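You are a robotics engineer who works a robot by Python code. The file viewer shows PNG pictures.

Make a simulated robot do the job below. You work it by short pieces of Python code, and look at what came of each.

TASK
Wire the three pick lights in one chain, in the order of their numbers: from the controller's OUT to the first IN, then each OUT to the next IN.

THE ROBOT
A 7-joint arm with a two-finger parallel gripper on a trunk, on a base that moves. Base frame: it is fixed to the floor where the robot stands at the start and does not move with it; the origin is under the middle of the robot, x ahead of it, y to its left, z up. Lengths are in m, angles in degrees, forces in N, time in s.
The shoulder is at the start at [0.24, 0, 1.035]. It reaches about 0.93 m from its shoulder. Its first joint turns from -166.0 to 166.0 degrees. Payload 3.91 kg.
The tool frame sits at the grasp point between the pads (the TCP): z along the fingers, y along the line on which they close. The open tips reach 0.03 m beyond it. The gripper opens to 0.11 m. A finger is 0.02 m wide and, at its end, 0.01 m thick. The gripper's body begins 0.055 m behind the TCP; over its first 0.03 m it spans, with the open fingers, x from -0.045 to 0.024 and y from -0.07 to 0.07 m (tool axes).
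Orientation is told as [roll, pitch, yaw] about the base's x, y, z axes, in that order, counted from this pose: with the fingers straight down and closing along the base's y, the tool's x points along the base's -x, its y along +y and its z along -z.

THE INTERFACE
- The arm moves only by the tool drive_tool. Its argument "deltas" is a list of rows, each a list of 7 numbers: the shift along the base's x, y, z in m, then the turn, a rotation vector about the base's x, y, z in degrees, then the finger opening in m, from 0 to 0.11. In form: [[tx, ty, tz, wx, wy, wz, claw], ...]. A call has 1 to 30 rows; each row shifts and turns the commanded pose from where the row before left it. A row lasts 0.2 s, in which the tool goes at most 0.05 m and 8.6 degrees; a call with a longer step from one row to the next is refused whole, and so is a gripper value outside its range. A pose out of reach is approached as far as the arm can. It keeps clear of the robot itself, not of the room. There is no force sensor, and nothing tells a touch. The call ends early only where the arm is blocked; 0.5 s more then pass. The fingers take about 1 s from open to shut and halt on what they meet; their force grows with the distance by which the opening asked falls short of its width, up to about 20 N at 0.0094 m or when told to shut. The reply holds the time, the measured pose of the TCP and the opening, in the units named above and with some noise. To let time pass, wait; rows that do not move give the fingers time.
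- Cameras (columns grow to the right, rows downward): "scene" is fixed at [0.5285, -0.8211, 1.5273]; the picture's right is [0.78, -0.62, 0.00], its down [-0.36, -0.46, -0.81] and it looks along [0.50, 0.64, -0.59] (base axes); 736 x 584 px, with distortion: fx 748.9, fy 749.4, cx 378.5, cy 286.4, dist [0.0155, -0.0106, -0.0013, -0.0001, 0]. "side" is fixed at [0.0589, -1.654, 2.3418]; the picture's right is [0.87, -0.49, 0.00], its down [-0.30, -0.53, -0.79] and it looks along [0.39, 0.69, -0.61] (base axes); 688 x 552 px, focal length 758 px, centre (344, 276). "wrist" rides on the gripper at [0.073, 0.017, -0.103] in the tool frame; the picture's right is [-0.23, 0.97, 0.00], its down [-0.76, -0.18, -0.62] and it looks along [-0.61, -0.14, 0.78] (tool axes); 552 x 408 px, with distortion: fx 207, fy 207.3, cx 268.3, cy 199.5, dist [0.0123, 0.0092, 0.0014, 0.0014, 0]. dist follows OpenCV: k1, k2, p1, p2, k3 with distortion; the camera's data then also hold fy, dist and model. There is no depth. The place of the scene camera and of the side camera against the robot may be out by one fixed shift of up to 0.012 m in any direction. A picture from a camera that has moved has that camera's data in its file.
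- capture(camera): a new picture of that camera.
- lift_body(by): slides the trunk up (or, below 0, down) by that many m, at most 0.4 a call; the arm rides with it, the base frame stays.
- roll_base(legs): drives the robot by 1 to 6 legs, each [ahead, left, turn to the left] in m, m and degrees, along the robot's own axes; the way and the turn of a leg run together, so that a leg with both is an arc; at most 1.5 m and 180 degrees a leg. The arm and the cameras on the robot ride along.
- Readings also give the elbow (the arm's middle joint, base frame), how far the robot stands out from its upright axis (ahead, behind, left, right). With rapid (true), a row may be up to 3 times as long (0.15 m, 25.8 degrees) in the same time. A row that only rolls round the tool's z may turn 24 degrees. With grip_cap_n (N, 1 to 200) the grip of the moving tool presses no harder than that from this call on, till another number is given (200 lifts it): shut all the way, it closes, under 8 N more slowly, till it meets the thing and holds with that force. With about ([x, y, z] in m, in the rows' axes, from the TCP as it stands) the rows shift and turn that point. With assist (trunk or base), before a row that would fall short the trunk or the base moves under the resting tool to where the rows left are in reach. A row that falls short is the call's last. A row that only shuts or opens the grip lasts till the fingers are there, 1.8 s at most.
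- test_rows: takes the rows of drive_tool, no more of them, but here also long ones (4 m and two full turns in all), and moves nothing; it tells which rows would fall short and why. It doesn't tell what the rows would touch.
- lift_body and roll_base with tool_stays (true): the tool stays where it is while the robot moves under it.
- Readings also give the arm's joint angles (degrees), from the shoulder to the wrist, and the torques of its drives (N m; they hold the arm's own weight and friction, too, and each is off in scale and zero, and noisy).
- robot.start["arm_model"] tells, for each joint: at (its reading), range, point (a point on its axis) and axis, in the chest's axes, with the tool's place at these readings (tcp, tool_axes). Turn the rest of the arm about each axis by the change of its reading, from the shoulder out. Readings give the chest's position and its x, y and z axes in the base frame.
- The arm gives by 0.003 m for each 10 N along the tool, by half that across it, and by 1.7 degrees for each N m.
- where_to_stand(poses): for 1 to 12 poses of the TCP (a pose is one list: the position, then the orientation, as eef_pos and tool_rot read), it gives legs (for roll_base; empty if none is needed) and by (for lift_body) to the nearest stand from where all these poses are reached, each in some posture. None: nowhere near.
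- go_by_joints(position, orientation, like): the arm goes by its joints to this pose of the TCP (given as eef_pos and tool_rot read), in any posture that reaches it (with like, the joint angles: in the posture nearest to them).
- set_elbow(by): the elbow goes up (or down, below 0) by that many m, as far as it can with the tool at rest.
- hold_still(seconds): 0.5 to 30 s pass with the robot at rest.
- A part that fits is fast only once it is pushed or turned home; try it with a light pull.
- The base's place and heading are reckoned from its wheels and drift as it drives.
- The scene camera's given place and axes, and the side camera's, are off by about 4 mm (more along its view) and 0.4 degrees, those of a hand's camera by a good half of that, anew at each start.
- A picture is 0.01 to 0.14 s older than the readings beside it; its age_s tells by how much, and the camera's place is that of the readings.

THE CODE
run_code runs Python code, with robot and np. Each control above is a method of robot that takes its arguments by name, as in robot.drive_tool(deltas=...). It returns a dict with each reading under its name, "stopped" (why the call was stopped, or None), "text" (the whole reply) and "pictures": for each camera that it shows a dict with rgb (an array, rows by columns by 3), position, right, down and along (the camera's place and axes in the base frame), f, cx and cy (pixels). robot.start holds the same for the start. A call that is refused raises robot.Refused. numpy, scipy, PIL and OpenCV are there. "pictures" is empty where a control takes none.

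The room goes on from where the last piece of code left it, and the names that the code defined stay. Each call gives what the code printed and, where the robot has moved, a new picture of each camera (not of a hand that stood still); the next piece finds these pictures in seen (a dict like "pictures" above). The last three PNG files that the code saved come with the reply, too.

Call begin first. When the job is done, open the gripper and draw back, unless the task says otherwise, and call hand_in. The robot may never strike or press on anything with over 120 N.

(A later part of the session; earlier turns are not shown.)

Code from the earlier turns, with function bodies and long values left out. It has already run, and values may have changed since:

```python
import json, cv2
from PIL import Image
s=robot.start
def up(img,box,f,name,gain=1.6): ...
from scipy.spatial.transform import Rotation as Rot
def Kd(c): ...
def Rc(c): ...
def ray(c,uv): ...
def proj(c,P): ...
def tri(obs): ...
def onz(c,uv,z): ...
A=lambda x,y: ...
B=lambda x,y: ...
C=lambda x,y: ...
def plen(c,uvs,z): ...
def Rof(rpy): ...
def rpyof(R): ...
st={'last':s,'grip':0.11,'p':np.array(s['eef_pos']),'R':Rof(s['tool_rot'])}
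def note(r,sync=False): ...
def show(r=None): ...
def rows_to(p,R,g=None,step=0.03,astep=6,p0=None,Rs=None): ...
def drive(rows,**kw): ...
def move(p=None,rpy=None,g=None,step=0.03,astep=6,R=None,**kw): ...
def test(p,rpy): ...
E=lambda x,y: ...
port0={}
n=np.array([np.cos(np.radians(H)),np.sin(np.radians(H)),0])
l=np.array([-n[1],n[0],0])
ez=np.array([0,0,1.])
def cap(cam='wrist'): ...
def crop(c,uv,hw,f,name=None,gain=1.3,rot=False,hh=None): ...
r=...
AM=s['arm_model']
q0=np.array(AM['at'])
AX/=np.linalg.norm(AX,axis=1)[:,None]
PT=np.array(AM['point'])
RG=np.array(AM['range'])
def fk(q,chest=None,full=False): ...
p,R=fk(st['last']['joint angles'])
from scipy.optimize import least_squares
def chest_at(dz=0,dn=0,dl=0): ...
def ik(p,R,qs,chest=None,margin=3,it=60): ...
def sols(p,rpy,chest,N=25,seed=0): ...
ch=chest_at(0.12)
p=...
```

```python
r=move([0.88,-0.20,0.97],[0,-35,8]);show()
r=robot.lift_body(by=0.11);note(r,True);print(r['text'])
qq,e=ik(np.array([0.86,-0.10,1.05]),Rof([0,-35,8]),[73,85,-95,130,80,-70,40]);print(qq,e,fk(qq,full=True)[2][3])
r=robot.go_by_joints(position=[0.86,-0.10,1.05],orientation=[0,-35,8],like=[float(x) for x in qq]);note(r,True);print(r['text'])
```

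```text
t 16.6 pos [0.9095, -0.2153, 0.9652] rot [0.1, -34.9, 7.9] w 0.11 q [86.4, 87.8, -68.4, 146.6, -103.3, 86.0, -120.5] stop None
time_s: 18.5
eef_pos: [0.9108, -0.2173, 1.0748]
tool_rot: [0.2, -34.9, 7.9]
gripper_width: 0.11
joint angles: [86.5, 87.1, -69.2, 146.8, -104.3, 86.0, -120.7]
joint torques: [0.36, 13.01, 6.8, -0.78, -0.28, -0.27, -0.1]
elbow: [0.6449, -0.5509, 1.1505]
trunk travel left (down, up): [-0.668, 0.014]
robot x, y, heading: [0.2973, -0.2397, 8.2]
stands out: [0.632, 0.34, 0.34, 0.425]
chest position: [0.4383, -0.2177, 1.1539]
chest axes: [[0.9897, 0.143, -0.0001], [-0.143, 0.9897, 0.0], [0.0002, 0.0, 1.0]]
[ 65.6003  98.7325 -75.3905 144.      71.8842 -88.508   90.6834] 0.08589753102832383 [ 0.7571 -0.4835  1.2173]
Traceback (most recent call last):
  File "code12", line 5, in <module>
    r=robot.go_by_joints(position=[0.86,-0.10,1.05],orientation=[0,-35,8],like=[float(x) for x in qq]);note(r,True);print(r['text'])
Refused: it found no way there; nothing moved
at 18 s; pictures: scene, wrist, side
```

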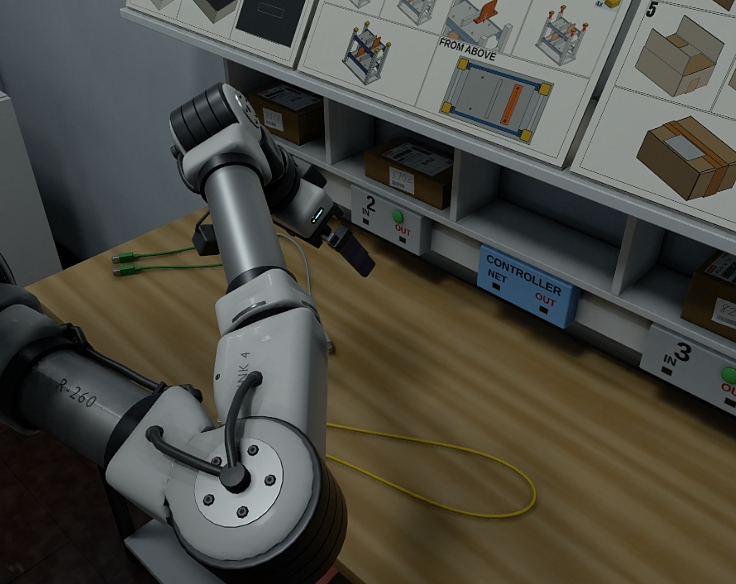

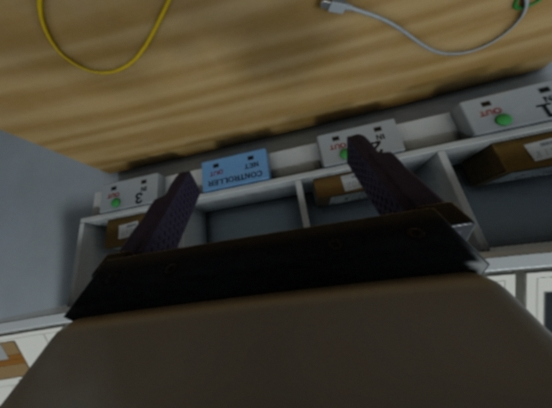

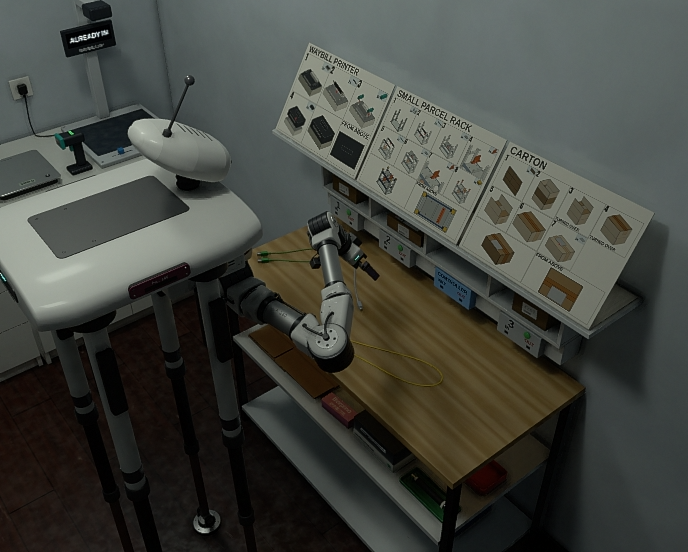

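```python
def drive(rows,**kw):
    r=None
    for i in range(0,len(rows),30):
        ch=rows[i:i+30]
        r=robot.drive_tool(deltas=ch,**kw)
        for x in ch:
            st['p']=st['p']+np.array(x[:3]);st['R']=Rot.from_rotvec(x[3:6],degrees=True).as_matrix()@st['R'];st['grip']=x[6]
        dev=np.linalg.norm(np.array(r['eef_pos'])-st['p']);ad=np.degrees(Rot.from_matrix(Rof(r['tool_rot'])@st['R'].T).magnitude())
        first=r['text'].split('time_s')[0].strip()
        if first: print('MSG',first)
        note(r)
        if r['stopped'] or dev>0.012 or ad>4:
            print('STOPPED/SHORT',r['stopped'],dev,ad,r['text']);note(r,True);raise RuntimeError('short')
    return r
qc=np.array(st['last']['joint angles'])
for p,rpy in [([0.90,0.0,1.05],[0,-35,70]),([0.88,0.0,1.08],[0,-35,90]),([0.9,-0.05,1.08],[0,-50,90])]:
    qq,e=ik(np.array(p),Rof(rpy),[65,95,-100,125,100,-50,-30]);print(qq,e,fk(qq,full=True)[2][3])
    print(np.array([fk(qc+(qq-qc)*t)[0] for t in np.linspace(0,1,7)]))
```

```text
[ 61.751  108.5557 -85.729  134.8157  97.7986 -45.7351  14.6028] 2.726981895140222e-06 [ 0.768  -0.4562  1.2709]
[[ 0.91   -0.2179  1.0747]
 [ 0.8332 -0.097   1.073 ]
 [ 0.7849 -0.015   1.1427]
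 [ 0.8157  0.0302  1.2146]
 [ 0.8939  0.0464  1.2161]
 [ 0.9397  0.0352  1.1396]
 [ 0.9     0.      1.05  ]]
[ 61.7245 103.5886 -79.6345 130.4773 115.3459 -54.7574 -14.6697] 9.848235273424415e-06 [ 0.7724 -0.4628  1.2446]
[[ 0.91   -0.2179  1.0747]
 [ 0.8321 -0.0905  1.0846]
 [ 0.7935 -0.0106  1.1755]
 [ 0.8447  0.0232  1.2564]
 [ 0.9321  0.0298  1.2458]
 [ 0.9575  0.0216  1.1556]
 [ 0.88   -0.      1.08  ]]
[ 73.986   92.7518 -81.2745 130.1644 122.6311 -50.4334 -33.1745] 5.21085916020724e-06 [ 0.7166 -0.5167  1.1765]
[[ 0.91   -0.2179  1.0747]
 [ 0.8309 -0.0997  1.083 ]
 [ 0.8007 -0.0317  1.1794]
 [ 0.8649 -0.0202  1.2614]
 [ 0.9602 -0.036   1.2433]
 [ 0.9826 -0.0475  1.1474]
 [ 0.9    -0.05    1.08  ]]
at 18 s; pictures: none, as the robot has not moved
```

```python
r=robot.roll_base(legs=[[-0.15,0,0]]);note(r,True);show()
p=np.array([0.90,0.0,1.05])-0.15*n
r=robot.go_by_joints(position=[float(x) for x in p],orientation=[0,-35,70],like=[64,100,-88,135,95,-50,14]);note(r,True);print(r['text'])
```

```text
t 20.1 pos [0.7633, -0.2373, 1.0771] rot [0.2, -34.9, 8.0] w 0.11 q [86.5, 87.1, -69.1, 146.8, -104.1, 86.1, -120.7] stop None
time_s: 25.9
eef_pos: [0.7508, -0.0203, 1.0505]
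tool_rot: [0.0, -34.9, 69.8]
gripper_width: 0.11
joint angles: [61.1, 100.7, -81.8, 135.1, 94.2, -54.3, 16.0]
joint torques: [1.08, 12.06, 7.62, -0.8, 0.11, 0.38, -0.18]
elbow: [0.6338, -0.4863, 1.2253]
trunk travel left (down, up): [-0.669, 0.013]
robot x, y, heading: [0.1508, -0.2597, 8.3]
stands out: [0.696, 0.34, 0.34, 0.358]
chest position: [0.2927, -0.2383, 1.1506]
chest axes: [[0.9896, 0.1441, 0.0], [-0.1441, 0.9896, 0.0], [0.0, 0.0, 1.0]]
at 26 s; pictures: scene, wrist, side
```

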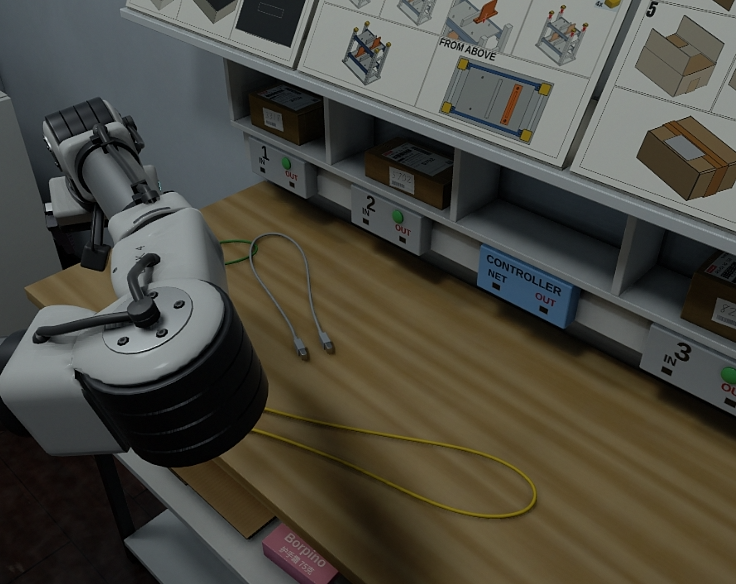

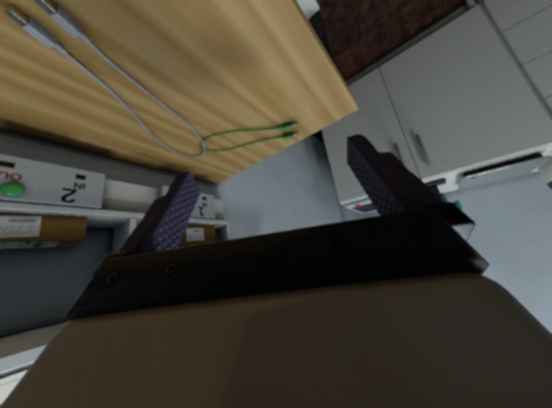

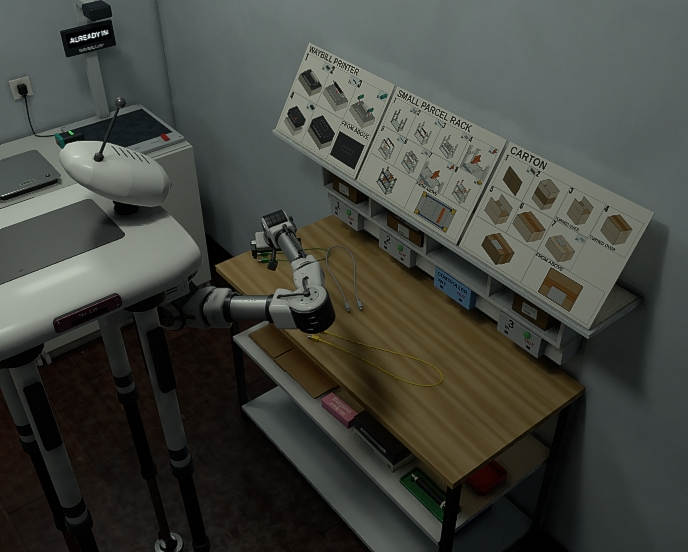

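```python
tg=[(k,port0[k]-0.02*n+0.02*ez,[0,-35,8],[60,90,-95,90,70,-55,30]) for k in ['cout','1in','1out','2in','2out','3in']]
tg+=[('y1',np.array([0.84,-0.13,0.82]),[0,-35,122],[74,84,-116,123,106,-59,-75]),('y2',np.array([0.81,-0.15,0.82]),[0,-35,122],[74,84,-116,123,106,-59,-75]),
('g1',np.array([0.86,0.32,0.82]),[0,-35,156],[-10,76,-96,58,117,-73,-88]),('gr1',np.array([0.965,-0.08,0.82]),[0,-35,-108],[50,84,-100,100,40,-90,140]),
('mid',port0['cout']-0.15*n+0.02*ez,[0,-35,8],[60,90,-95,90,70,-55,30])]
for dn,dl in [(0.15,0.0),(0.15,0.05),(0.12,0.03)]:
    print(dn,dl)
    for k,p,rpy,qs in tg:
        q,e=ik(p,Rof(rpy),qs,chest_at(0,dn,dl));print('  ',k,np.round(q),round(e,4),fk(q,chest_at(0,dn,dl),True)[2][3])
```

```text
0.15 0.0
   cout [ 70.  87. -96.  92.  70. -52.  29.] 0.0001 [ 0.7431 -0.5017  1.1284]
   1in [ -3.  86. -94.  67.  53. -75.  78.] 0.0 [ 0.8847 -0.0965  1.1214]
   1out [ 10.  86. -95.  81.  53. -75.  78.] 0.0001 [ 0.9001 -0.1782  1.1244]
   2in [ 36.  88. -97.  99.  53. -69.  72.] 0.0 [ 0.8748 -0.3392  1.132 ]
   2out [ 46.  88. -98. 102.  55. -65.  65.] 0.0 [ 0.8453 -0.3966  1.1344]
   3in [ 72.  85. -92.  66.  90. -51.  -6.] 0.0 [ 0.7321 -0.5079  1.1179]
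   y1 [  74.   85. -115.  124.  106.  -59.  -74.] 0.0 [ 0.7145 -0.5165  1.1034]
   y2 [  80.   86. -117.  129.  105.  -58.  -76.] 0.0 [ 0.6836 -0.5327  1.1109]
   g1 [ -9.  77. -96.  60. 117. -73. -86.] 0.0 [ 0.8638 -0.0656  1.0654]
   gr1 [  30.   76. -101.   94.   76. -112.  169.] 0.0773 [ 0.8753 -0.3004  1.0552]
   mid [ 89.  89. -99. 117.  64. -53.  37.] 0.0001 [ 0.6333 -0.5523  1.1383]
0.15 0.05
   cout [ 72.  87. -95.  87.  75. -51.  20.] 0.0 [ 0.7257 -0.4587  1.1255]
   1in [  5.  86. -95.  76.  53. -75.  79.] 0.0 [ 0.8896 -0.0978  1.123 ]
   1out [ 17.  87. -96.  88.  53. -74.  78.] 0.0 [ 0.8934 -0.176   1.126 ]
   2in [ 43.  88. -98. 101.  54. -67.  68.] 0.0 [ 0.8503 -0.3268  1.134 ]
   2out [ 52.  88. -98. 102.  57. -62.  60.] 0.0 [ 0.8169 -0.3774  1.1347]
   3in [ 69.  84. -90.  54.  95. -53. -18.] 0.0001 [ 0.7393 -0.4484  1.1132]
   y1 [  80.   86. -115.  122.  110.  -63.  -83.] 0.0 [ 0.6757 -0.4836  1.1106]
   y2 [  86.   87. -117.  126.  109.  -62.  -85.] 0.0001 [ 0.6425 -0.4968  1.1184]
   g1 [  0.  77. -98.  70. 116. -72. -85.] 0.0001 [ 0.8744 -0.0688  1.0654]
   gr1 [  37.   76. -102.   97.   74. -112.  169.] 0.0565 [ 0.855  -0.2912  1.0591]
   mid [ 92.  89. -98. 112.  70. -50.  27.] 0.0001 [ 0.6096 -0.5068  1.1367]
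0.12 0.03
   cout [ 66.  86. -95.  82.  75. -51.  21.] 0.0 [ 0.727  -0.4629  1.1247]
   1in [ -1.  86. -94.  65.  55. -72.  74.] 0.0 [ 0.8552 -0.0864  1.1224]
   1out [ 12.  87. -96.  78.  54. -72.  74.] 0.0 [ 0.867  -0.167   1.1255]
   2in [ 37.  88. -97.  94.  56. -66.  66.] 0.0 [ 0.8382 -0.3202  1.1326]
   2out [ 47.  88. -97.  95.  58. -62.  59.] 0.0 [ 0.8104 -0.3726  1.1334]
   3in [ 64.  84. -89.  49.  95. -53. -17.] 0.0001 [ 0.7385 -0.4523  1.1133]
   y1 [  74.   85. -113.  118.  110.  -63.  -81.] 0.0 [ 0.6803 -0.491   1.1032]
   y2 [  80.   86. -115.  123.  109.  -62.  -82.] 0.0 [ 0.6496 -0.5072  1.1103]
   g1 [ -6.  77. -96.  58. 118. -76. -90.] 0.0 [ 0.8363 -0.0559  1.0659]
   gr1 [  32.   77. -101.   89.   75. -112.  169.] 0.0411 [ 0.8409 -0.2836  1.0631]
   mid [ 86.  88. -98. 109.  69. -51.  30.] 0.0 [ 0.6163 -0.5217  1.1352]
at 26 s; pictures: none, as the robot has not moved
```

```python
r=robot.roll_base(legs=[[0.14,0.02,0]]);note(r,True);show()
views=[]
def settle(t=0.5):
    r=robot.hold_still(seconds=t);note(r);return r
def snap(tag='',t=0.5):
    r=settle(t);c=cap();c['tag']=tag;c['eef']=np.array(r['eef_pos']);c['rpy']=np.array(r['tool_rot']);c['q']=r['joint angles'];c['tau']=r['joint torques'];c['chest']=r['chest position'];views.append(c);return c
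r=move([1.0,-0.05,0.98],[0,-35,20]);show()
for p,rpy in [(port0['2in']-0.09*n+0.03*ez-0.04*l,[0,-35,8]),(port0['2in']-0.07*n+0.00*ez+0.06*l,[0,-40,-12]),(port0['2out']-0.08*n+0.04*ez-0.06*l,[0,-35,30])]:
    move(p,rpy);c=snap('cal');show()
def mosaic(ims,name,cols=2):
    h,w=ims[0].shape[:2];rows=(len(ims)+cols-1)//cols
    M=np.zeros((rows*h,cols*w,3),np.uint8)
    for i,im in enumerate(ims): M[(i//cols)*h:(i//cols+1)*h,(i%cols)*w:(i%cols+1)*w]=im
    Image.fromarray(M).save(name)
mosaic([v['rgb'] for v in views],'a.png')
```

```text
t 27.6 pos [0.8866, 0.0203, 1.0495] rot [0.0, -34.9, 69.8] w 0.11 q [61.1, 100.7, -81.8, 135.1, 94.2, -54.3, 16.0] stop None
t 30.7 pos [0.9985, -0.0518, 0.9811] rot [-0.2, -35.1, 20.3] w 0.11 q [58.1, 100.4, -95.2, 129.1, 61.7, -63.6, 69.2] stop None
t 32.3 pos [1.0728, -0.0459, 0.931] rot [-0.1, -34.9, 7.8] w 0.11 q [48.6, 95.0, -100.9, 114.1, 55.4, -66.3, 76.5] stop None
t 34.0 pos [1.0776, 0.0572, 0.8994] rot [0.3, -39.9, -12.0] w 0.11 q [26.4, 89.4, -102.9, 101.8, 46.8, -84.2, 102.8] stop None
t 36.5 pos [1.0959, -0.142, 0.94] rot [0.2, -35.0, 29.8] w 0.11 q [63.7, 99.1, -103.5, 109.9, 75.2, -43.0, 33.3] stop None
at 36 s; pictures: scene, wrist, side, a.png
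```

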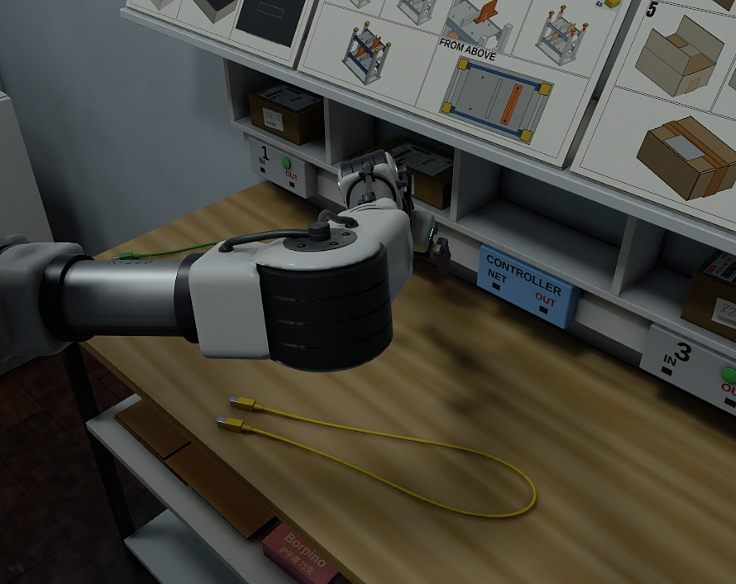

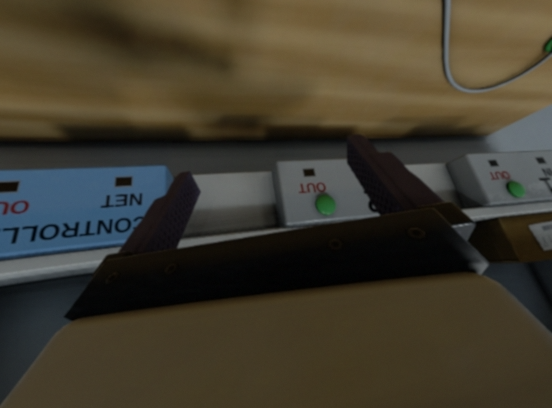

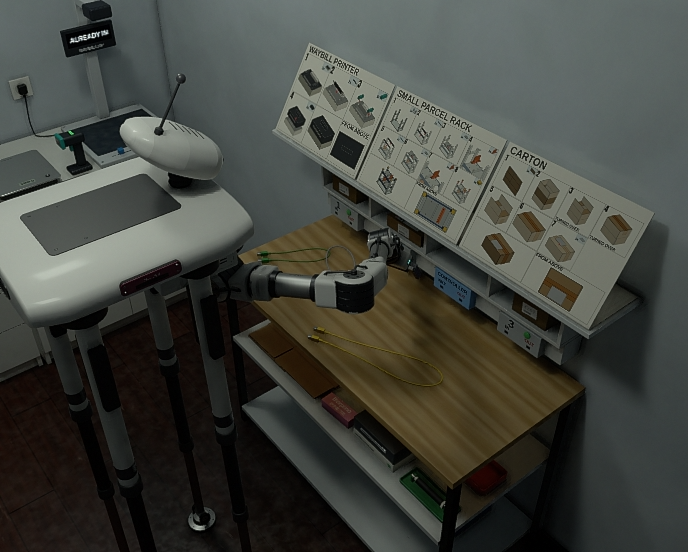

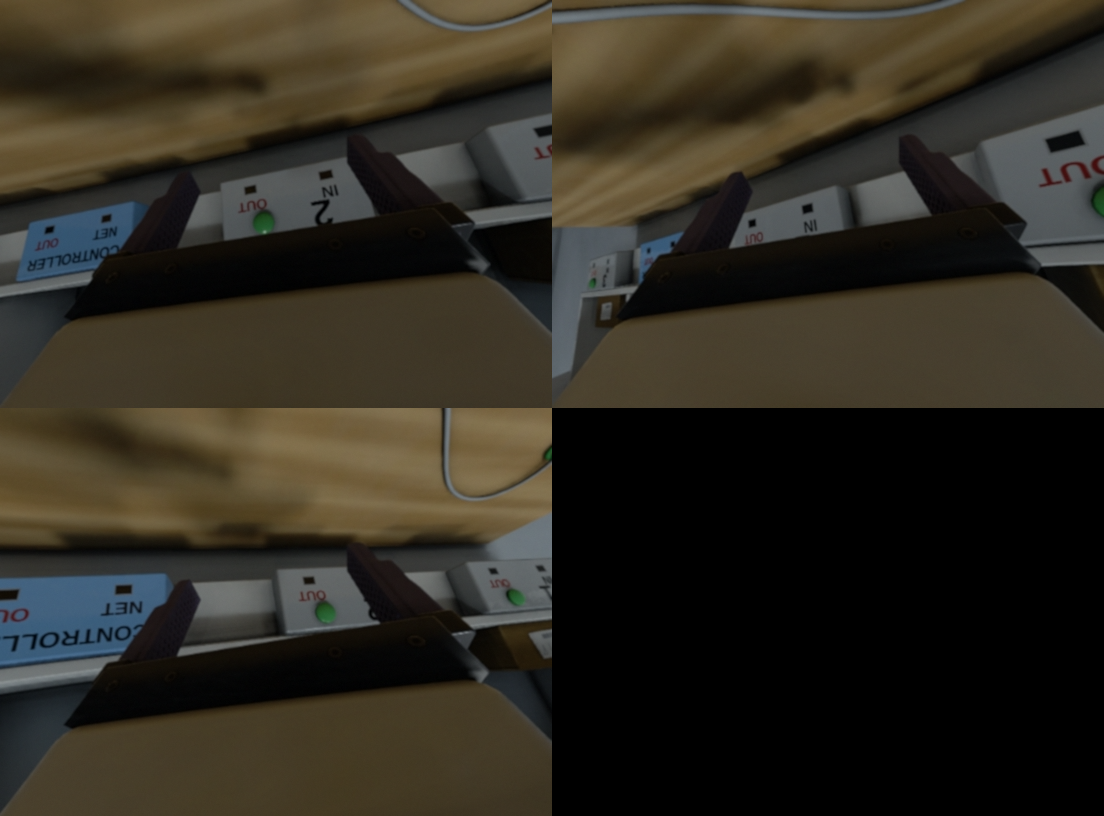

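```python
poses=[(port0['2out']-0.10*n+0.0*ez+0.03*l,[20,-45,8]),(port0['2out']-0.10*n+0.02*ez+0.03*l,[-20,-45,8]),
(port0['cout']-0.075*n+0.0*ez+0.04*l,[0,-50,8]),(port0['cout']-0.06*n+0.02*ez,[0,-35,8]),(port0['cout']-0.09*n+0.05*ez,[0,-30,-12]),(port0['cout']-0.08*n-0.01*ez,[0,-28,28]),
(port0['3in']-0.07*n+0.02*ez,[0,-35,8]),(port0['3in']-0.09*n+0.0*ez-0.02*l,[0,-40,-15])]
for p,rpy in poses:
    move(p,rpy);c=snap('cal');show()
mosaic([v['rgb'] for v in views[3:]],'a.png',3)
```

```text
t 38.3 pos [1.0636, -0.0555, 0.9002] rot [20.2, -45.0, 8.2] w 0.11 q [63.1, 82.1, -102.6, 118.3, 44.4, -43.2, 64.7] stop None
t 40.6 pos [1.0639, -0.0555, 0.921] rot [-19.9, -45.1, 8.0] w 0.11 q [42.1, 86.3, -102.0, 116.0, 34.4, -93.1, 86.4] stop None
t 43.3 pos [1.1238, -0.2984, 0.9001] rot [-0.3, -50.1, 8.2] w 0.11 q [78.6, 92.1, -107.4, 109.3, 42.4, -35.5, 59.1] stop None
t 44.8 pos [1.1432, -0.3363, 0.9212] rot [0.1, -35.0, 7.9] w 0.11 q [70.8, 105.0, -112.8, 96.4, 83.6, -34.8, 33.4] stop None
t 46.4 pos [1.1135, -0.3413, 0.9501] rot [-0.1, -30.2, -12.0] w 0.11 q [71.1, 108.7, -109.8, 102.3, 77.1, -48.9, 60.5] stop None
t 48.8 pos [1.1239, -0.3385, 0.8911] rot [0.3, -28.2, 28.1] w 0.11 q [73.1, 94.6, -106.8, 90.2, 97.7, -45.2, -5.6] stop None
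t 51.1 pos [1.1575, -0.5149, 0.9211] rot [-0.1, -35.1, 7.9] w 0.11 q [77.4, 90.8, -102.6, 71.3, 100.0, -43.5, -8.9] stop None
t 52.9 pos [1.141, -0.5374, 0.9019] rot [-0.1, -40.4, -14.7] w 0.11 q [79.2, 97.6, -113.5, 81.9, 75.0, -32.7, 39.9] stop None
at 53 s; pictures: scene, wrist, side, a.png
```

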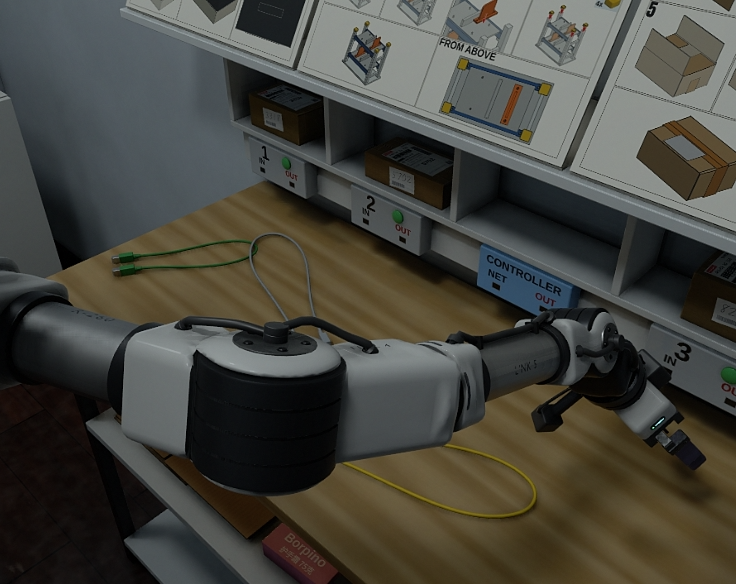

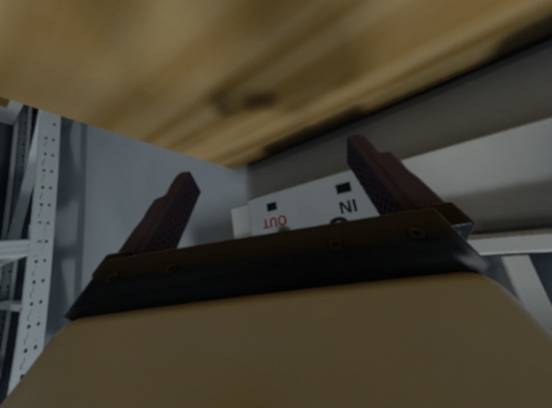

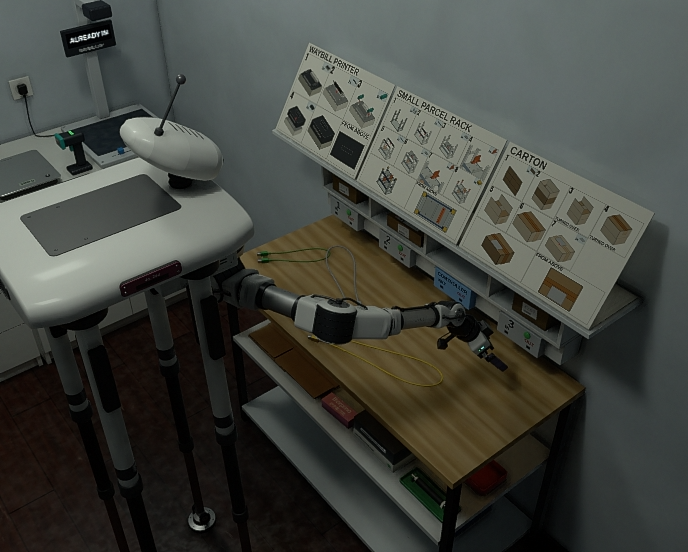

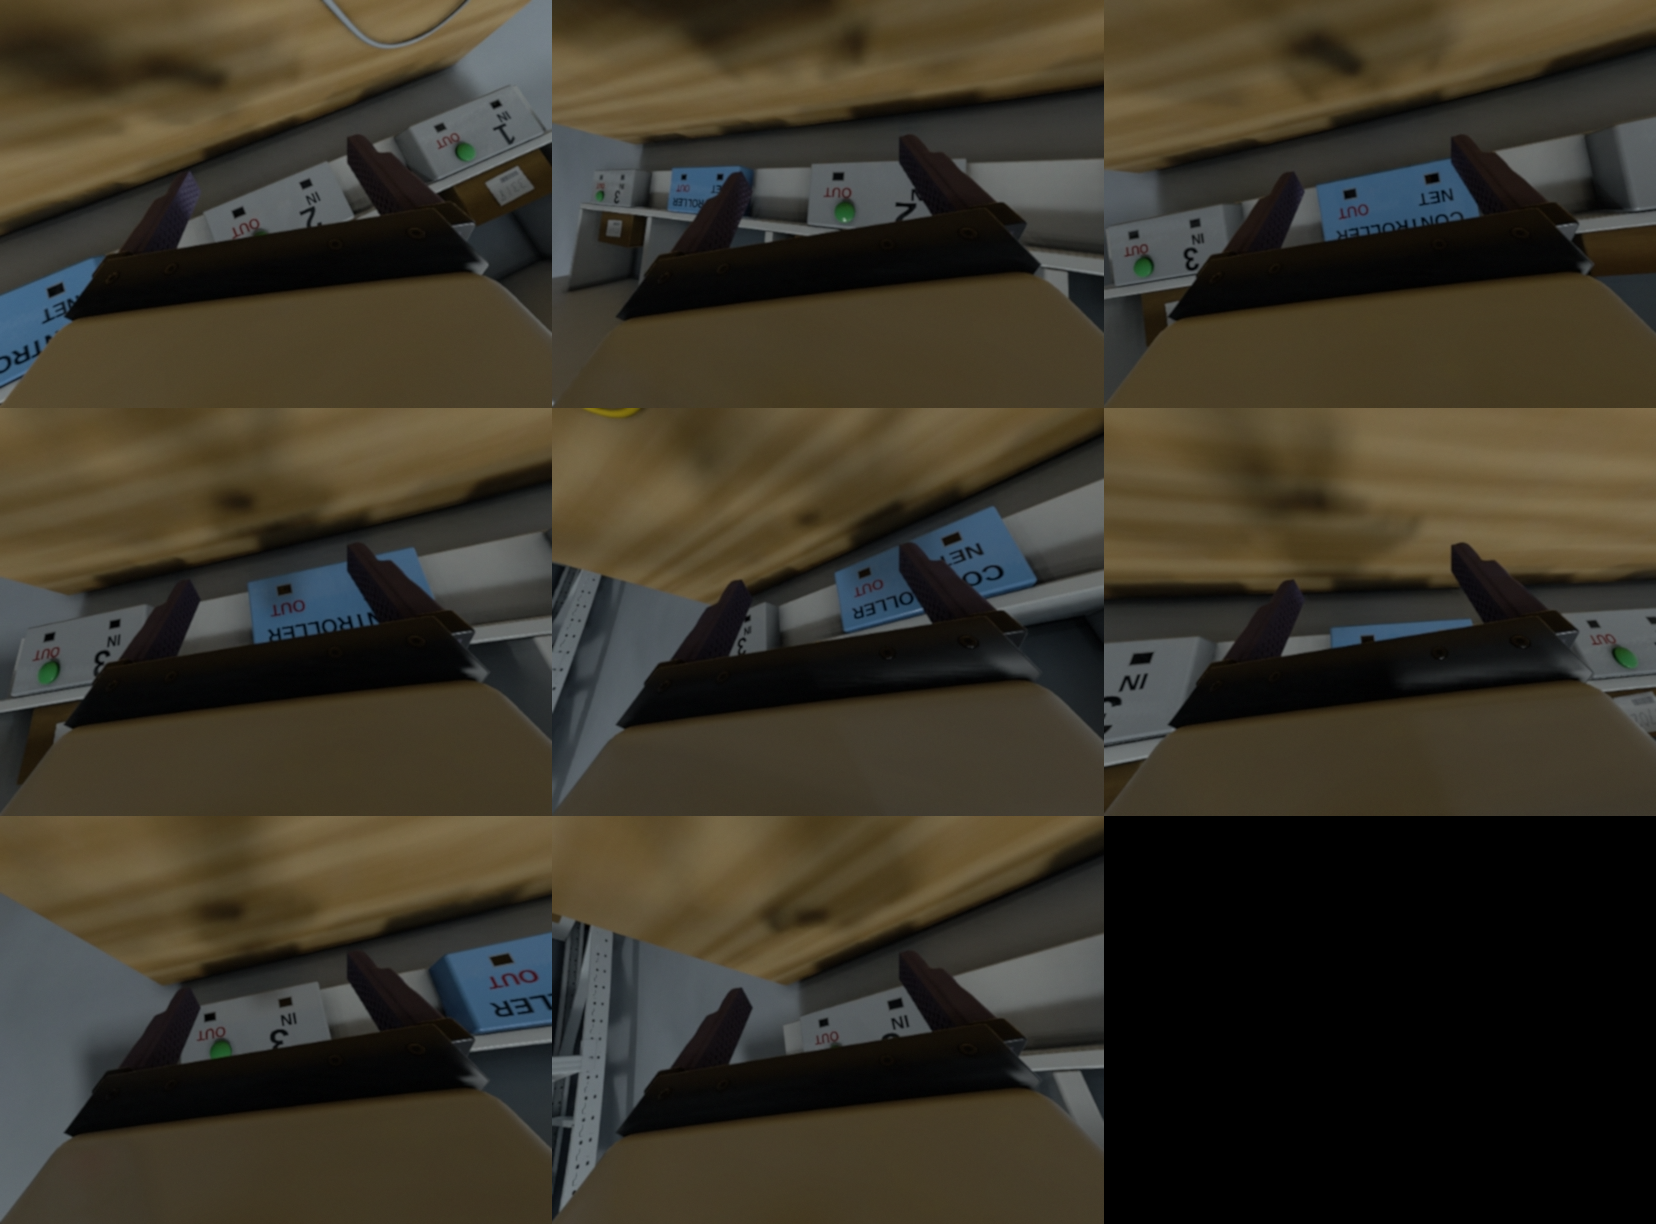

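```python
move(port0['2out']-0.13*n+0.04*ez,[0,-35,8])
poses=[(port0['1out']-0.08*n+0.02*ez-0.0*l,[0,-35,25]),(port0['1out']-0.065*n+0.02*ez+0.03*l,[0,-35,8]),(port0['1in']-0.06*n+0.02*ez,[0,-35,8]),(port0['1in']-0.09*n+0.0*ez,[0,-45,-10])]
for p,rpy in poses:
    move(p,rpy);c=snap('cal');show()
mosaic([v['rgb'] for v in views[11:]],'a.png',2)
```

```text
t 59.5 pos [1.0526, 0.1734, 0.9182] rot [0.1, -35.3, 25.3] w 0.11 q [19.8, 95.4, -104.1, 98.4, 58.5, -61.1, 73.9] stop None
t 61.0 pos [1.064, 0.2073, 0.9177] rot [0.2, -35.3, 7.8] w 0.11 q [9.6, 94.2, -103.7, 88.1, 58.4, -71.9, 88.1] stop None
t 62.3 pos [1.0613, 0.2577, 0.9178] rot [0.1, -35.2, 7.8] w 0.11 q [1.6, 92.9, -103.2, 79.2, 59.3, -72.3, 86.8] stop None
t 64.0 pos [1.0311, 0.2548, 0.898] rot [0.1, -45.2, -9.8] w 0.11 q [-5.4, 89.9, -107.7, 79.3, 49.1, -86.3, 110.9] stop None
at 64 s; pictures: scene, wrist, side, a.png
```

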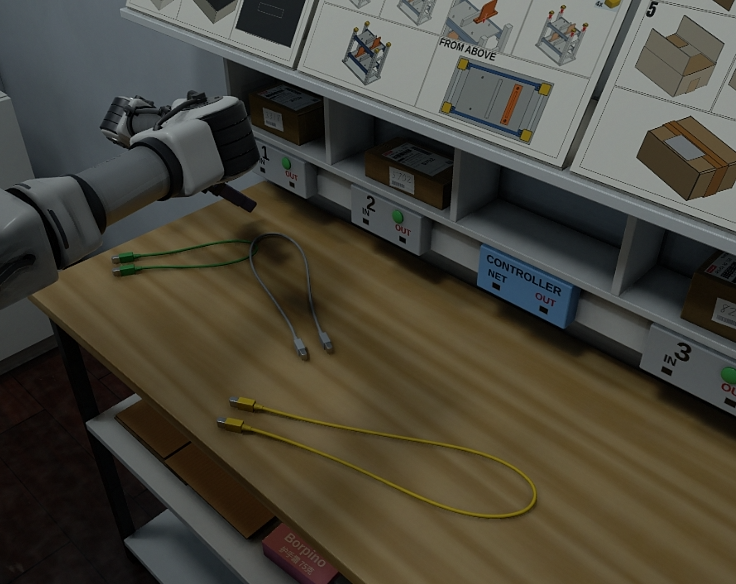

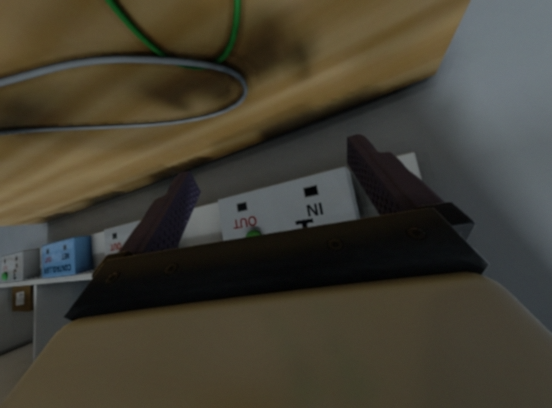

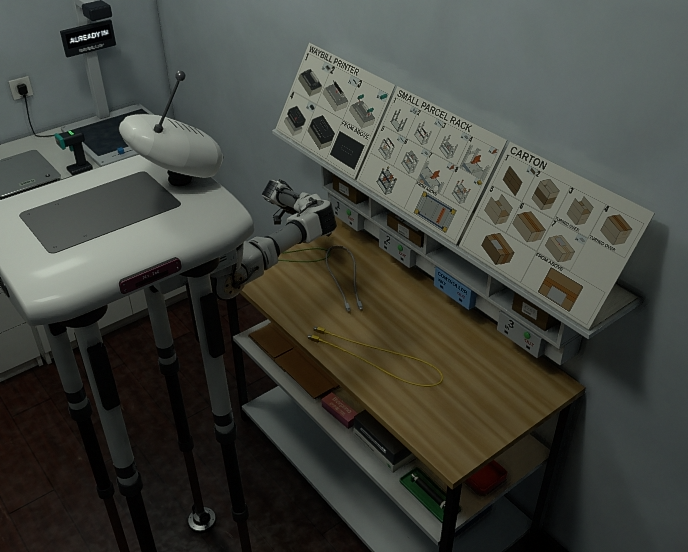

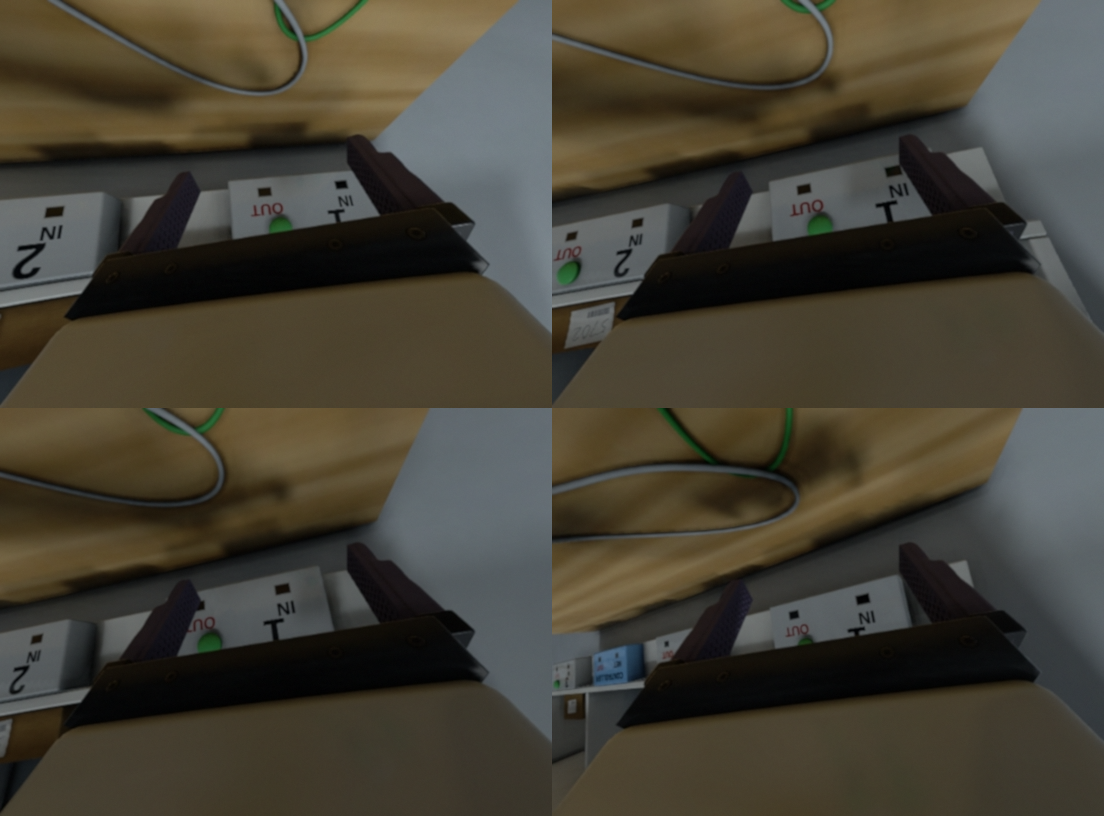

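```python
from scipy.special import erf
def rect_patch(c,P,u,v,hw,hh,res):
    a=np.arange(-hw,hw+1e-9,res);b=np.arange(-hh,hh+1e-9,res)
    Ag,Bg=np.meshgrid(a,b)
    X=P+Ag[...,None]*u+Bg[...,None]*v
    uv=proj(c,X.reshape(-1,3)).reshape(*Ag.shape,2).astype(np.float32)
    im=cv2.remap(c['rgb'],uv[...,0],uv[...,1],cv2.INTER_CUBIC)
    return im,Ag,Bg,uv
gm=np.zeros((408,552),np.uint8)
cv2.fillPoly(gm,[np.array([(0,408),(60,318),(103,252),(118,250),(150,200),(178,169),(193,169),(204,190),(184,245),(375,213),(344,165),(344,135),(365,131),(380,148),(398,152),(447,200),(476,220),(490,270),(552,335),(552,408)])],1)
def detect(c,P,search=0.009,dbg=False):
    d=np.linalg.norm(P-c['position'])
    if (P-c['position'])@c['along']<0.05: return None
    im,Ag,Bg,uv=rect_patch(c,P,-l,-ez,0.02,0.018,0.0004)
    g=im.astype(float)[...,2]*0.6+im.astype(float)[...,1]*0.4
    sm=cv2.blur(g,(25,19));m=(np.abs(Ag)<search)&(np.abs(Bg)<search)
    i=np.argmin(np.where(m,sm,1e9));a0,b0=Ag.flat[i],Bg.flat[i]
    w=(np.abs(Ag-a0)<0.0115)&(np.abs(Bg-b0)<0.0085)
    U=uv[w]
    if U[:,0].min()<1 or U[:,0].max()>550 or U[:,1].min()<1 or U[:,1].max()>406: return None
    if gm[np.round(U[:,1]).astype(int),np.round(U[:,0]).astype(int)].any(): return None
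    a,b,y=Ag[w]*1e3,Bg[w]*1e3,g[w]
    def f(x):
        bx=lambda t,h,s_:0.5*(erf((t+h)/s_)-erf((t-h)/s_))
        return (x[6]+x[8]*(a-x[0])+x[9]*(b-x[1]))*(1-x[7]*bx(a-x[0],x[2],x[4])*bx(b-x[1],x[3],x[5]))-y
    o=least_squares(f,[a0*1e3,b0*1e3,6.5,4.7,1,1,y.max(),0.9,0,0])
    x=o.x;Q=P-l*x[0]*1e-3-ez*x[1]*1e-3
    return dict(uv=proj(c,Q),x=x,rms=np.sqrt(np.mean(o.fun**2))/x[6],im=im,d=d,Q=Q)
obs=[];ims=[]
for i,c in enumerate(views):
    for k,P in port0.items():
        if np.linalg.norm(P-c['position'])>0.42: continue
        D=detect(c,P)
        if D is None: continue
        print(i,k,np.round(D['x'][:6],2),round(D['rms'],3),round(D['d'],3))
        obs.append((i,k,D['uv'],D['d'],D['rms']))
        im=np.clip(cv2.resize(D['im'],None,fx=1.6,fy=1.6)*1.8,0,255).astype(np.uint8);cv2.putText(im,f'{i} {k}',(2,140),0,0.5,(255,255,0));ims.append(im)
mosaic(ims,'a.png',8)
```

```text
0 2in [-8.42  9.11  6.46  4.34  1.4   1.56] 0.02 0.222
0 2out [-6.14  8.78  6.42  4.31  1.57  1.64] 0.018 0.228
0 net [-3.48  7.78  6.36  4.33  2.14  2.05] 0.016 0.324
0 cout [-3.38  7.62  6.08  4.16  2.31  2.12] 0.019 0.385
1 1out [-12.52   9.12   6.92   4.68   0.74   0.98] 0.019 0.196
1 2in [-4.17  9.38  6.38  4.42  1.69  1.54] 0.017 0.219
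2 1out [-12.73  -9.7    6.93   5.73   1.59   1.17] 0.065 0.411
2 2out [-9.14  8.32  6.44  4.33  1.72  1.8 ] 0.016 0.232
2 net [-5.26  7.38  6.5   4.36  1.24  1.55] 0.017 0.233
3 1in [-21.43 -12.59  10.03   4.99  -0.99   2.  ] 0.061 0.403
3 1out [-16.05   6.     6.5    4.53   1.91   1.83] 0.015 0.339
3 2in [-8.54  6.22  6.43  4.37  1.58  1.57] 0.016 0.237
3 2out [-6.06  5.98  6.38  4.3   1.48  1.59] 0.018 0.226
3 net [-3.26  5.4   6.45  4.38  1.19  1.47] 0.021 0.295
4 2out [-5.84  6.71  6.37  4.35  1.62  1.6 ] 0.017 0.234
4 cout [-2.92  6.82  5.71  4.16  3.5   2.58] 0.018 0.405
5 net [-6.74  5.89  6.36  4.34  1.46  1.46] 0.019 0.203
5 cout [-5.49  6.28  6.31  4.33  1.51  1.51] 0.02 0.209
5 3in [-5.05  6.74  6.27  4.43  1.61  1.5 ] 0.021 0.309
5 3out [-4.82  6.21  6.24  4.37  1.75  1.68] 0.027 0.372
6 cout [-6.79  8.2   6.56  4.56  1.39  1.79] 0.025 0.193
6 3in [-4.03  7.91  6.03  4.18  1.68  1.59] 0.019 0.274
6 3out [-2.91  7.45  6.14  4.28  1.84  1.74] 0.02 0.334
7 net [-7.96  8.07  6.55  4.36  1.16  1.55] 0.016 0.22
7 cout [-6.66  7.78  6.4   4.36  1.64  1.88] 0.018 0.225
8 2out [-38.26   8.09  29.29   4.5    2.02   1.73] 0.014 0.346
8 3in [-5.4   6.78  6.28  4.29  1.    1.2 ] 0.019 0.251
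9 cout [-7.19  6.98  6.55  4.37  1.16  1.38] 0.018 0.259
9 3in [-4.52  6.39  6.23  4.25  1.38  1.46] 0.026 0.202
10 3out [-5.64  8.04  6.01  4.17  1.74  1.58] 0.018 0.234
11 1in [-10.25   6.56   6.53   4.39   1.67   1.7 ] 0.021 0.233
11 1out [-7.31  6.66  6.62  4.45  1.43  1.57] 0.016 0.21
11 2in [-2.61  6.37  6.46  4.44  1.09  1.34] 0.016 0.263
12 1out [-2.76  7.7   6.68  4.49  1.38  1.52] 0.016 0.201
12 2in [2.55 7.48 6.48 4.53 1.76 1.63] 0.017 0.298
12 2out [4.3  7.17 6.43 4.47 1.94 1.74] 0.016 0.362
13 1in [-4.8   7.71  6.74  4.58  1.3   1.39] 0.02 0.193
13 2in [4.39 7.62 6.51 4.51 1.82 1.76] 0.018 0.338
14 1in [-1.7   5.24  6.63  4.48  1.43  1.54] 0.021 0.214
14 1out [1.7  5.62 6.5  4.47 1.89 1.7 ] 0.017 0.247
at 64 s; pictures: a.png
```

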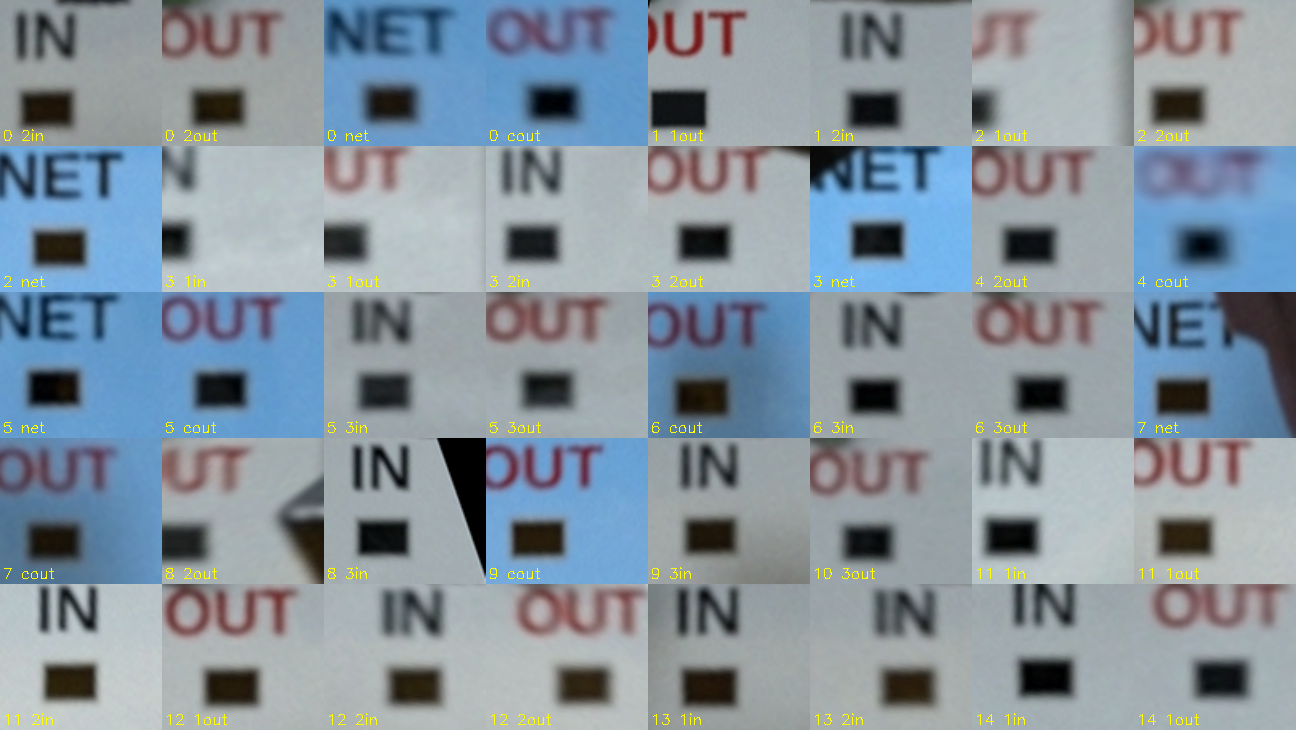

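```python
keys=list(port0.keys())
def corr(c,x):
    R=Rc(c);u,_,vt=np.linalg.svd(R);R=u@vt
    d=dict(c);d['position']=np.array(c['position'])+R.T@x[:3]
    R2=Rot.from_rotvec(x[3:6]).as_matrix().T@R
    d['right'],d['down'],d['along']=R2;return d
def ba(obs,port,x0=np.zeros(6)):
    def f(x):
        res=[];cs={}
        for i,k,uv,d,rms in obs:
            if i not in cs: cs[i]=corr(views[i],x[:6])
            j=keys.index(k);res+=list((proj(cs[i],x[6+3*j:9+3*j])-uv)/0.2)
        res+=list(x[:3]/0.003)+list(x[3:6]/np.radians(0.3))
        return np.array(res)
    o=least_squares(f,np.r_[x0,np.concatenate([port[k] for k in keys])],loss='soft_l1',x_scale=0.001)
    cov=np.linalg.inv(o.jac.T@o.jac)
    return o.x[:6],{k:o.x[6+3*j:9+3*j] for j,k in enumerate(keys)},o.fun[:-6].reshape(-1,2)*0.2,np.sqrt(np.diag(cov))
ob=[o for o in obs if o[4]<0.03 and (o[0],o[1])!=(8,'2out')]
HE,port,res,sd=ba(ob,port0)
for it in range(2):
    obs=[]
    for i,c in enumerate(views):
        cc=corr(c,HE)
        for k,P in port.items():
            if np.linalg.norm(P-c['position'])>0.42: continue
            D=detect(cc,P,0.003)
            if D is None or D['rms']>0.03: continue
            obs.append((i,k,D['uv'],D['d'],D['rms'],))
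            if it==1: print(i,k,np.round(D['x'][:4],2))
    HE,port,res,sd=ba(obs,port,HE)
print(HE[:3]*1e3,np.degrees(HE[3:]),sd[:3]*1e3,np.degrees(sd[3:6]));print('rms',res.std(axis=0))
for j,(k,P) in enumerate(port.items()): print(k,P,np.array([P@n,P@l]),sd[6+3*j:9+3*j]*1e3)
PP=np.array(list(port.values()));print(np.degrees(np.arctan(-np.polyfit(PP[:,1],PP[:,0],1)[0])))
```

```text
0 2in [-0.27  1.21  6.27  4.2 ]
0 2out [-0.55  0.87  6.22  4.17]
0 net [-1.4   0.81  6.21  4.24]
0 cout [0.17 0.6  6.   4.11]
1 1out [-3.29  2.95  6.57  4.44]
1 2in [-1.17  2.67  6.13  4.25]
2 1out [0.33 0.14 6.35 4.25]
2 2out [ 0.82 -0.04  6.26  4.2 ]
2 net [0.05 0.3  6.36 4.26]
3 1in [ 0.06 -0.33  6.4   4.21]
3 1out [-0.18 -0.07  6.42  4.36]
3 2in [ 0.74 -0.25  6.25  4.25]
3 2out [ 0.78 -0.51  6.21  4.18]
3 net [ 0.11 -0.52  6.32  4.29]
4 2out [-0.73  0.02  6.17  4.22]
4 cout [-0.03 -0.2   5.62  4.11]
5 net [ 1.06 -0.15  6.24  4.26]
5 cout [ 0.77 -0.61  6.26  4.3 ]
5 3in [-0.31 -0.5   6.25  4.43]
5 3out [-2.32 -0.68  6.13  4.3 ]
6 cout [-0.19  0.98  6.52  4.53]
6 3in [1.1  1.   6.03 4.18]
6 3out [0.31 0.07 6.04 4.21]
7 net [-0.13 -0.    6.42  4.26]
7 cout [-0.4   0.07  6.35  4.32]
8 2out [-0.33  0.27  6.46  4.41]
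8 3in [0.03 0.16 6.3  4.31]
9 cout [ 0.17 -0.43  6.53  4.35]
9 3in [ 0.12 -0.74  6.25  4.27]
10 3out [-0.02  0.56  5.94  4.12]
11 1in [ 0.28 -0.68  6.22  4.17]
11 1out [-0.78 -0.68  6.3   4.23]
11 2in [-0.84 -0.67  6.22  4.28]
12 1out [0.18 0.03 6.32 4.25]
12 2in [1.   0.03 6.21 4.35]
12 2out [-0.06 -0.29  6.17  4.3 ]
13 1in [-0.5   0.14  6.35  4.31]
13 2in [0.27 0.13 6.23 4.32]
14 1in [0.57 0.28 6.29 4.24]
14 1out [0.06 0.25 6.16 4.24]
[3.6867 0.2962 1.4635] [0.3636 0.0902 0.106 ] [0.6403 1.0369 0.3343] [0.1743 0.0392 0.0598]
rms [0.4868 0.9674]
1in [1.1108 0.2751 0.8934] [1.1383 0.1179] [0.4864 0.6621 0.6618]
1out [1.1228 0.196  0.8931] [1.1392 0.0378] [0.4392 0.488  0.6108]
2in [1.1507 0.0182 0.893 ] [ 1.1421 -0.1422] [0.3805 0.5455 0.6539]
2out [ 1.1619 -0.0607  0.8925] [ 1.1422 -0.2218] [0.3726 0.6061 0.5375]
net [ 1.1906 -0.2394  0.8934] [ 1.1457 -0.4028] [0.5779 0.458  0.8003]
cout [ 1.203  -0.318   0.8928] [ 1.1471 -0.4823] [0.2947 0.5468 0.673 ]
3in [ 1.2295 -0.4963  0.8927] [ 1.1484 -0.6626] [0.7197 0.5596 0.7014]
3out [ 1.2378 -0.5723  0.8928] [ 1.1462 -0.739 ] [0.8207 0.8475 0.6693]
8.649075086739577
at 64 s; pictures: none, as the robot has not moved
```

```python
H=8.65
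n=np.array([np.cos(np.radians(H)),np.sin(np.radians(H)),0]);l=np.array([-n[1],n[0],0])
move([0.95,0.1,0.95],[0,-30,30]);show()
move([0.85,-0.05,0.92],[0,-20,90]);show()
def dirv(a): return np.array([np.cos(np.radians(a)),np.sin(np.radians(a)),0])
move(np.array([0.825,-0.13,0.87]),[0,0,122]);c=snap('y');show();print(st['last']['elbow'])
crop(c,proj(corr(c,HE),[0.825,-0.135,0.79]),70,6,'a.png')[1]
```

```text
t 66.0 pos [0.9486, 0.0997, 0.9527] rot [-0.1, -30.3, 30.4] w 0.11 q [33.7, 101.2, -100.2, 122.9, 63.7, -65.4, 76.1] stop None
t 68.5 pos [0.848, -0.0514, 0.9217] rot [0.0, -20.6, 90.3] w 0.11 q [63.3, 104.5, -103.7, 136.7, 95.1, -50.0, -12.7] stop None
t 70.8 pos [0.8229, -0.1301, 0.8734] rot [0.0, -0.6, 121.9] w 0.11 q [61.9, 106.9, -112.6, 140.0, 84.2, -62.2, -37.5] stop None
[0.7599, -0.4466, 1.2476]
at 71 s; pictures: scene, wrist, side, a.png
```

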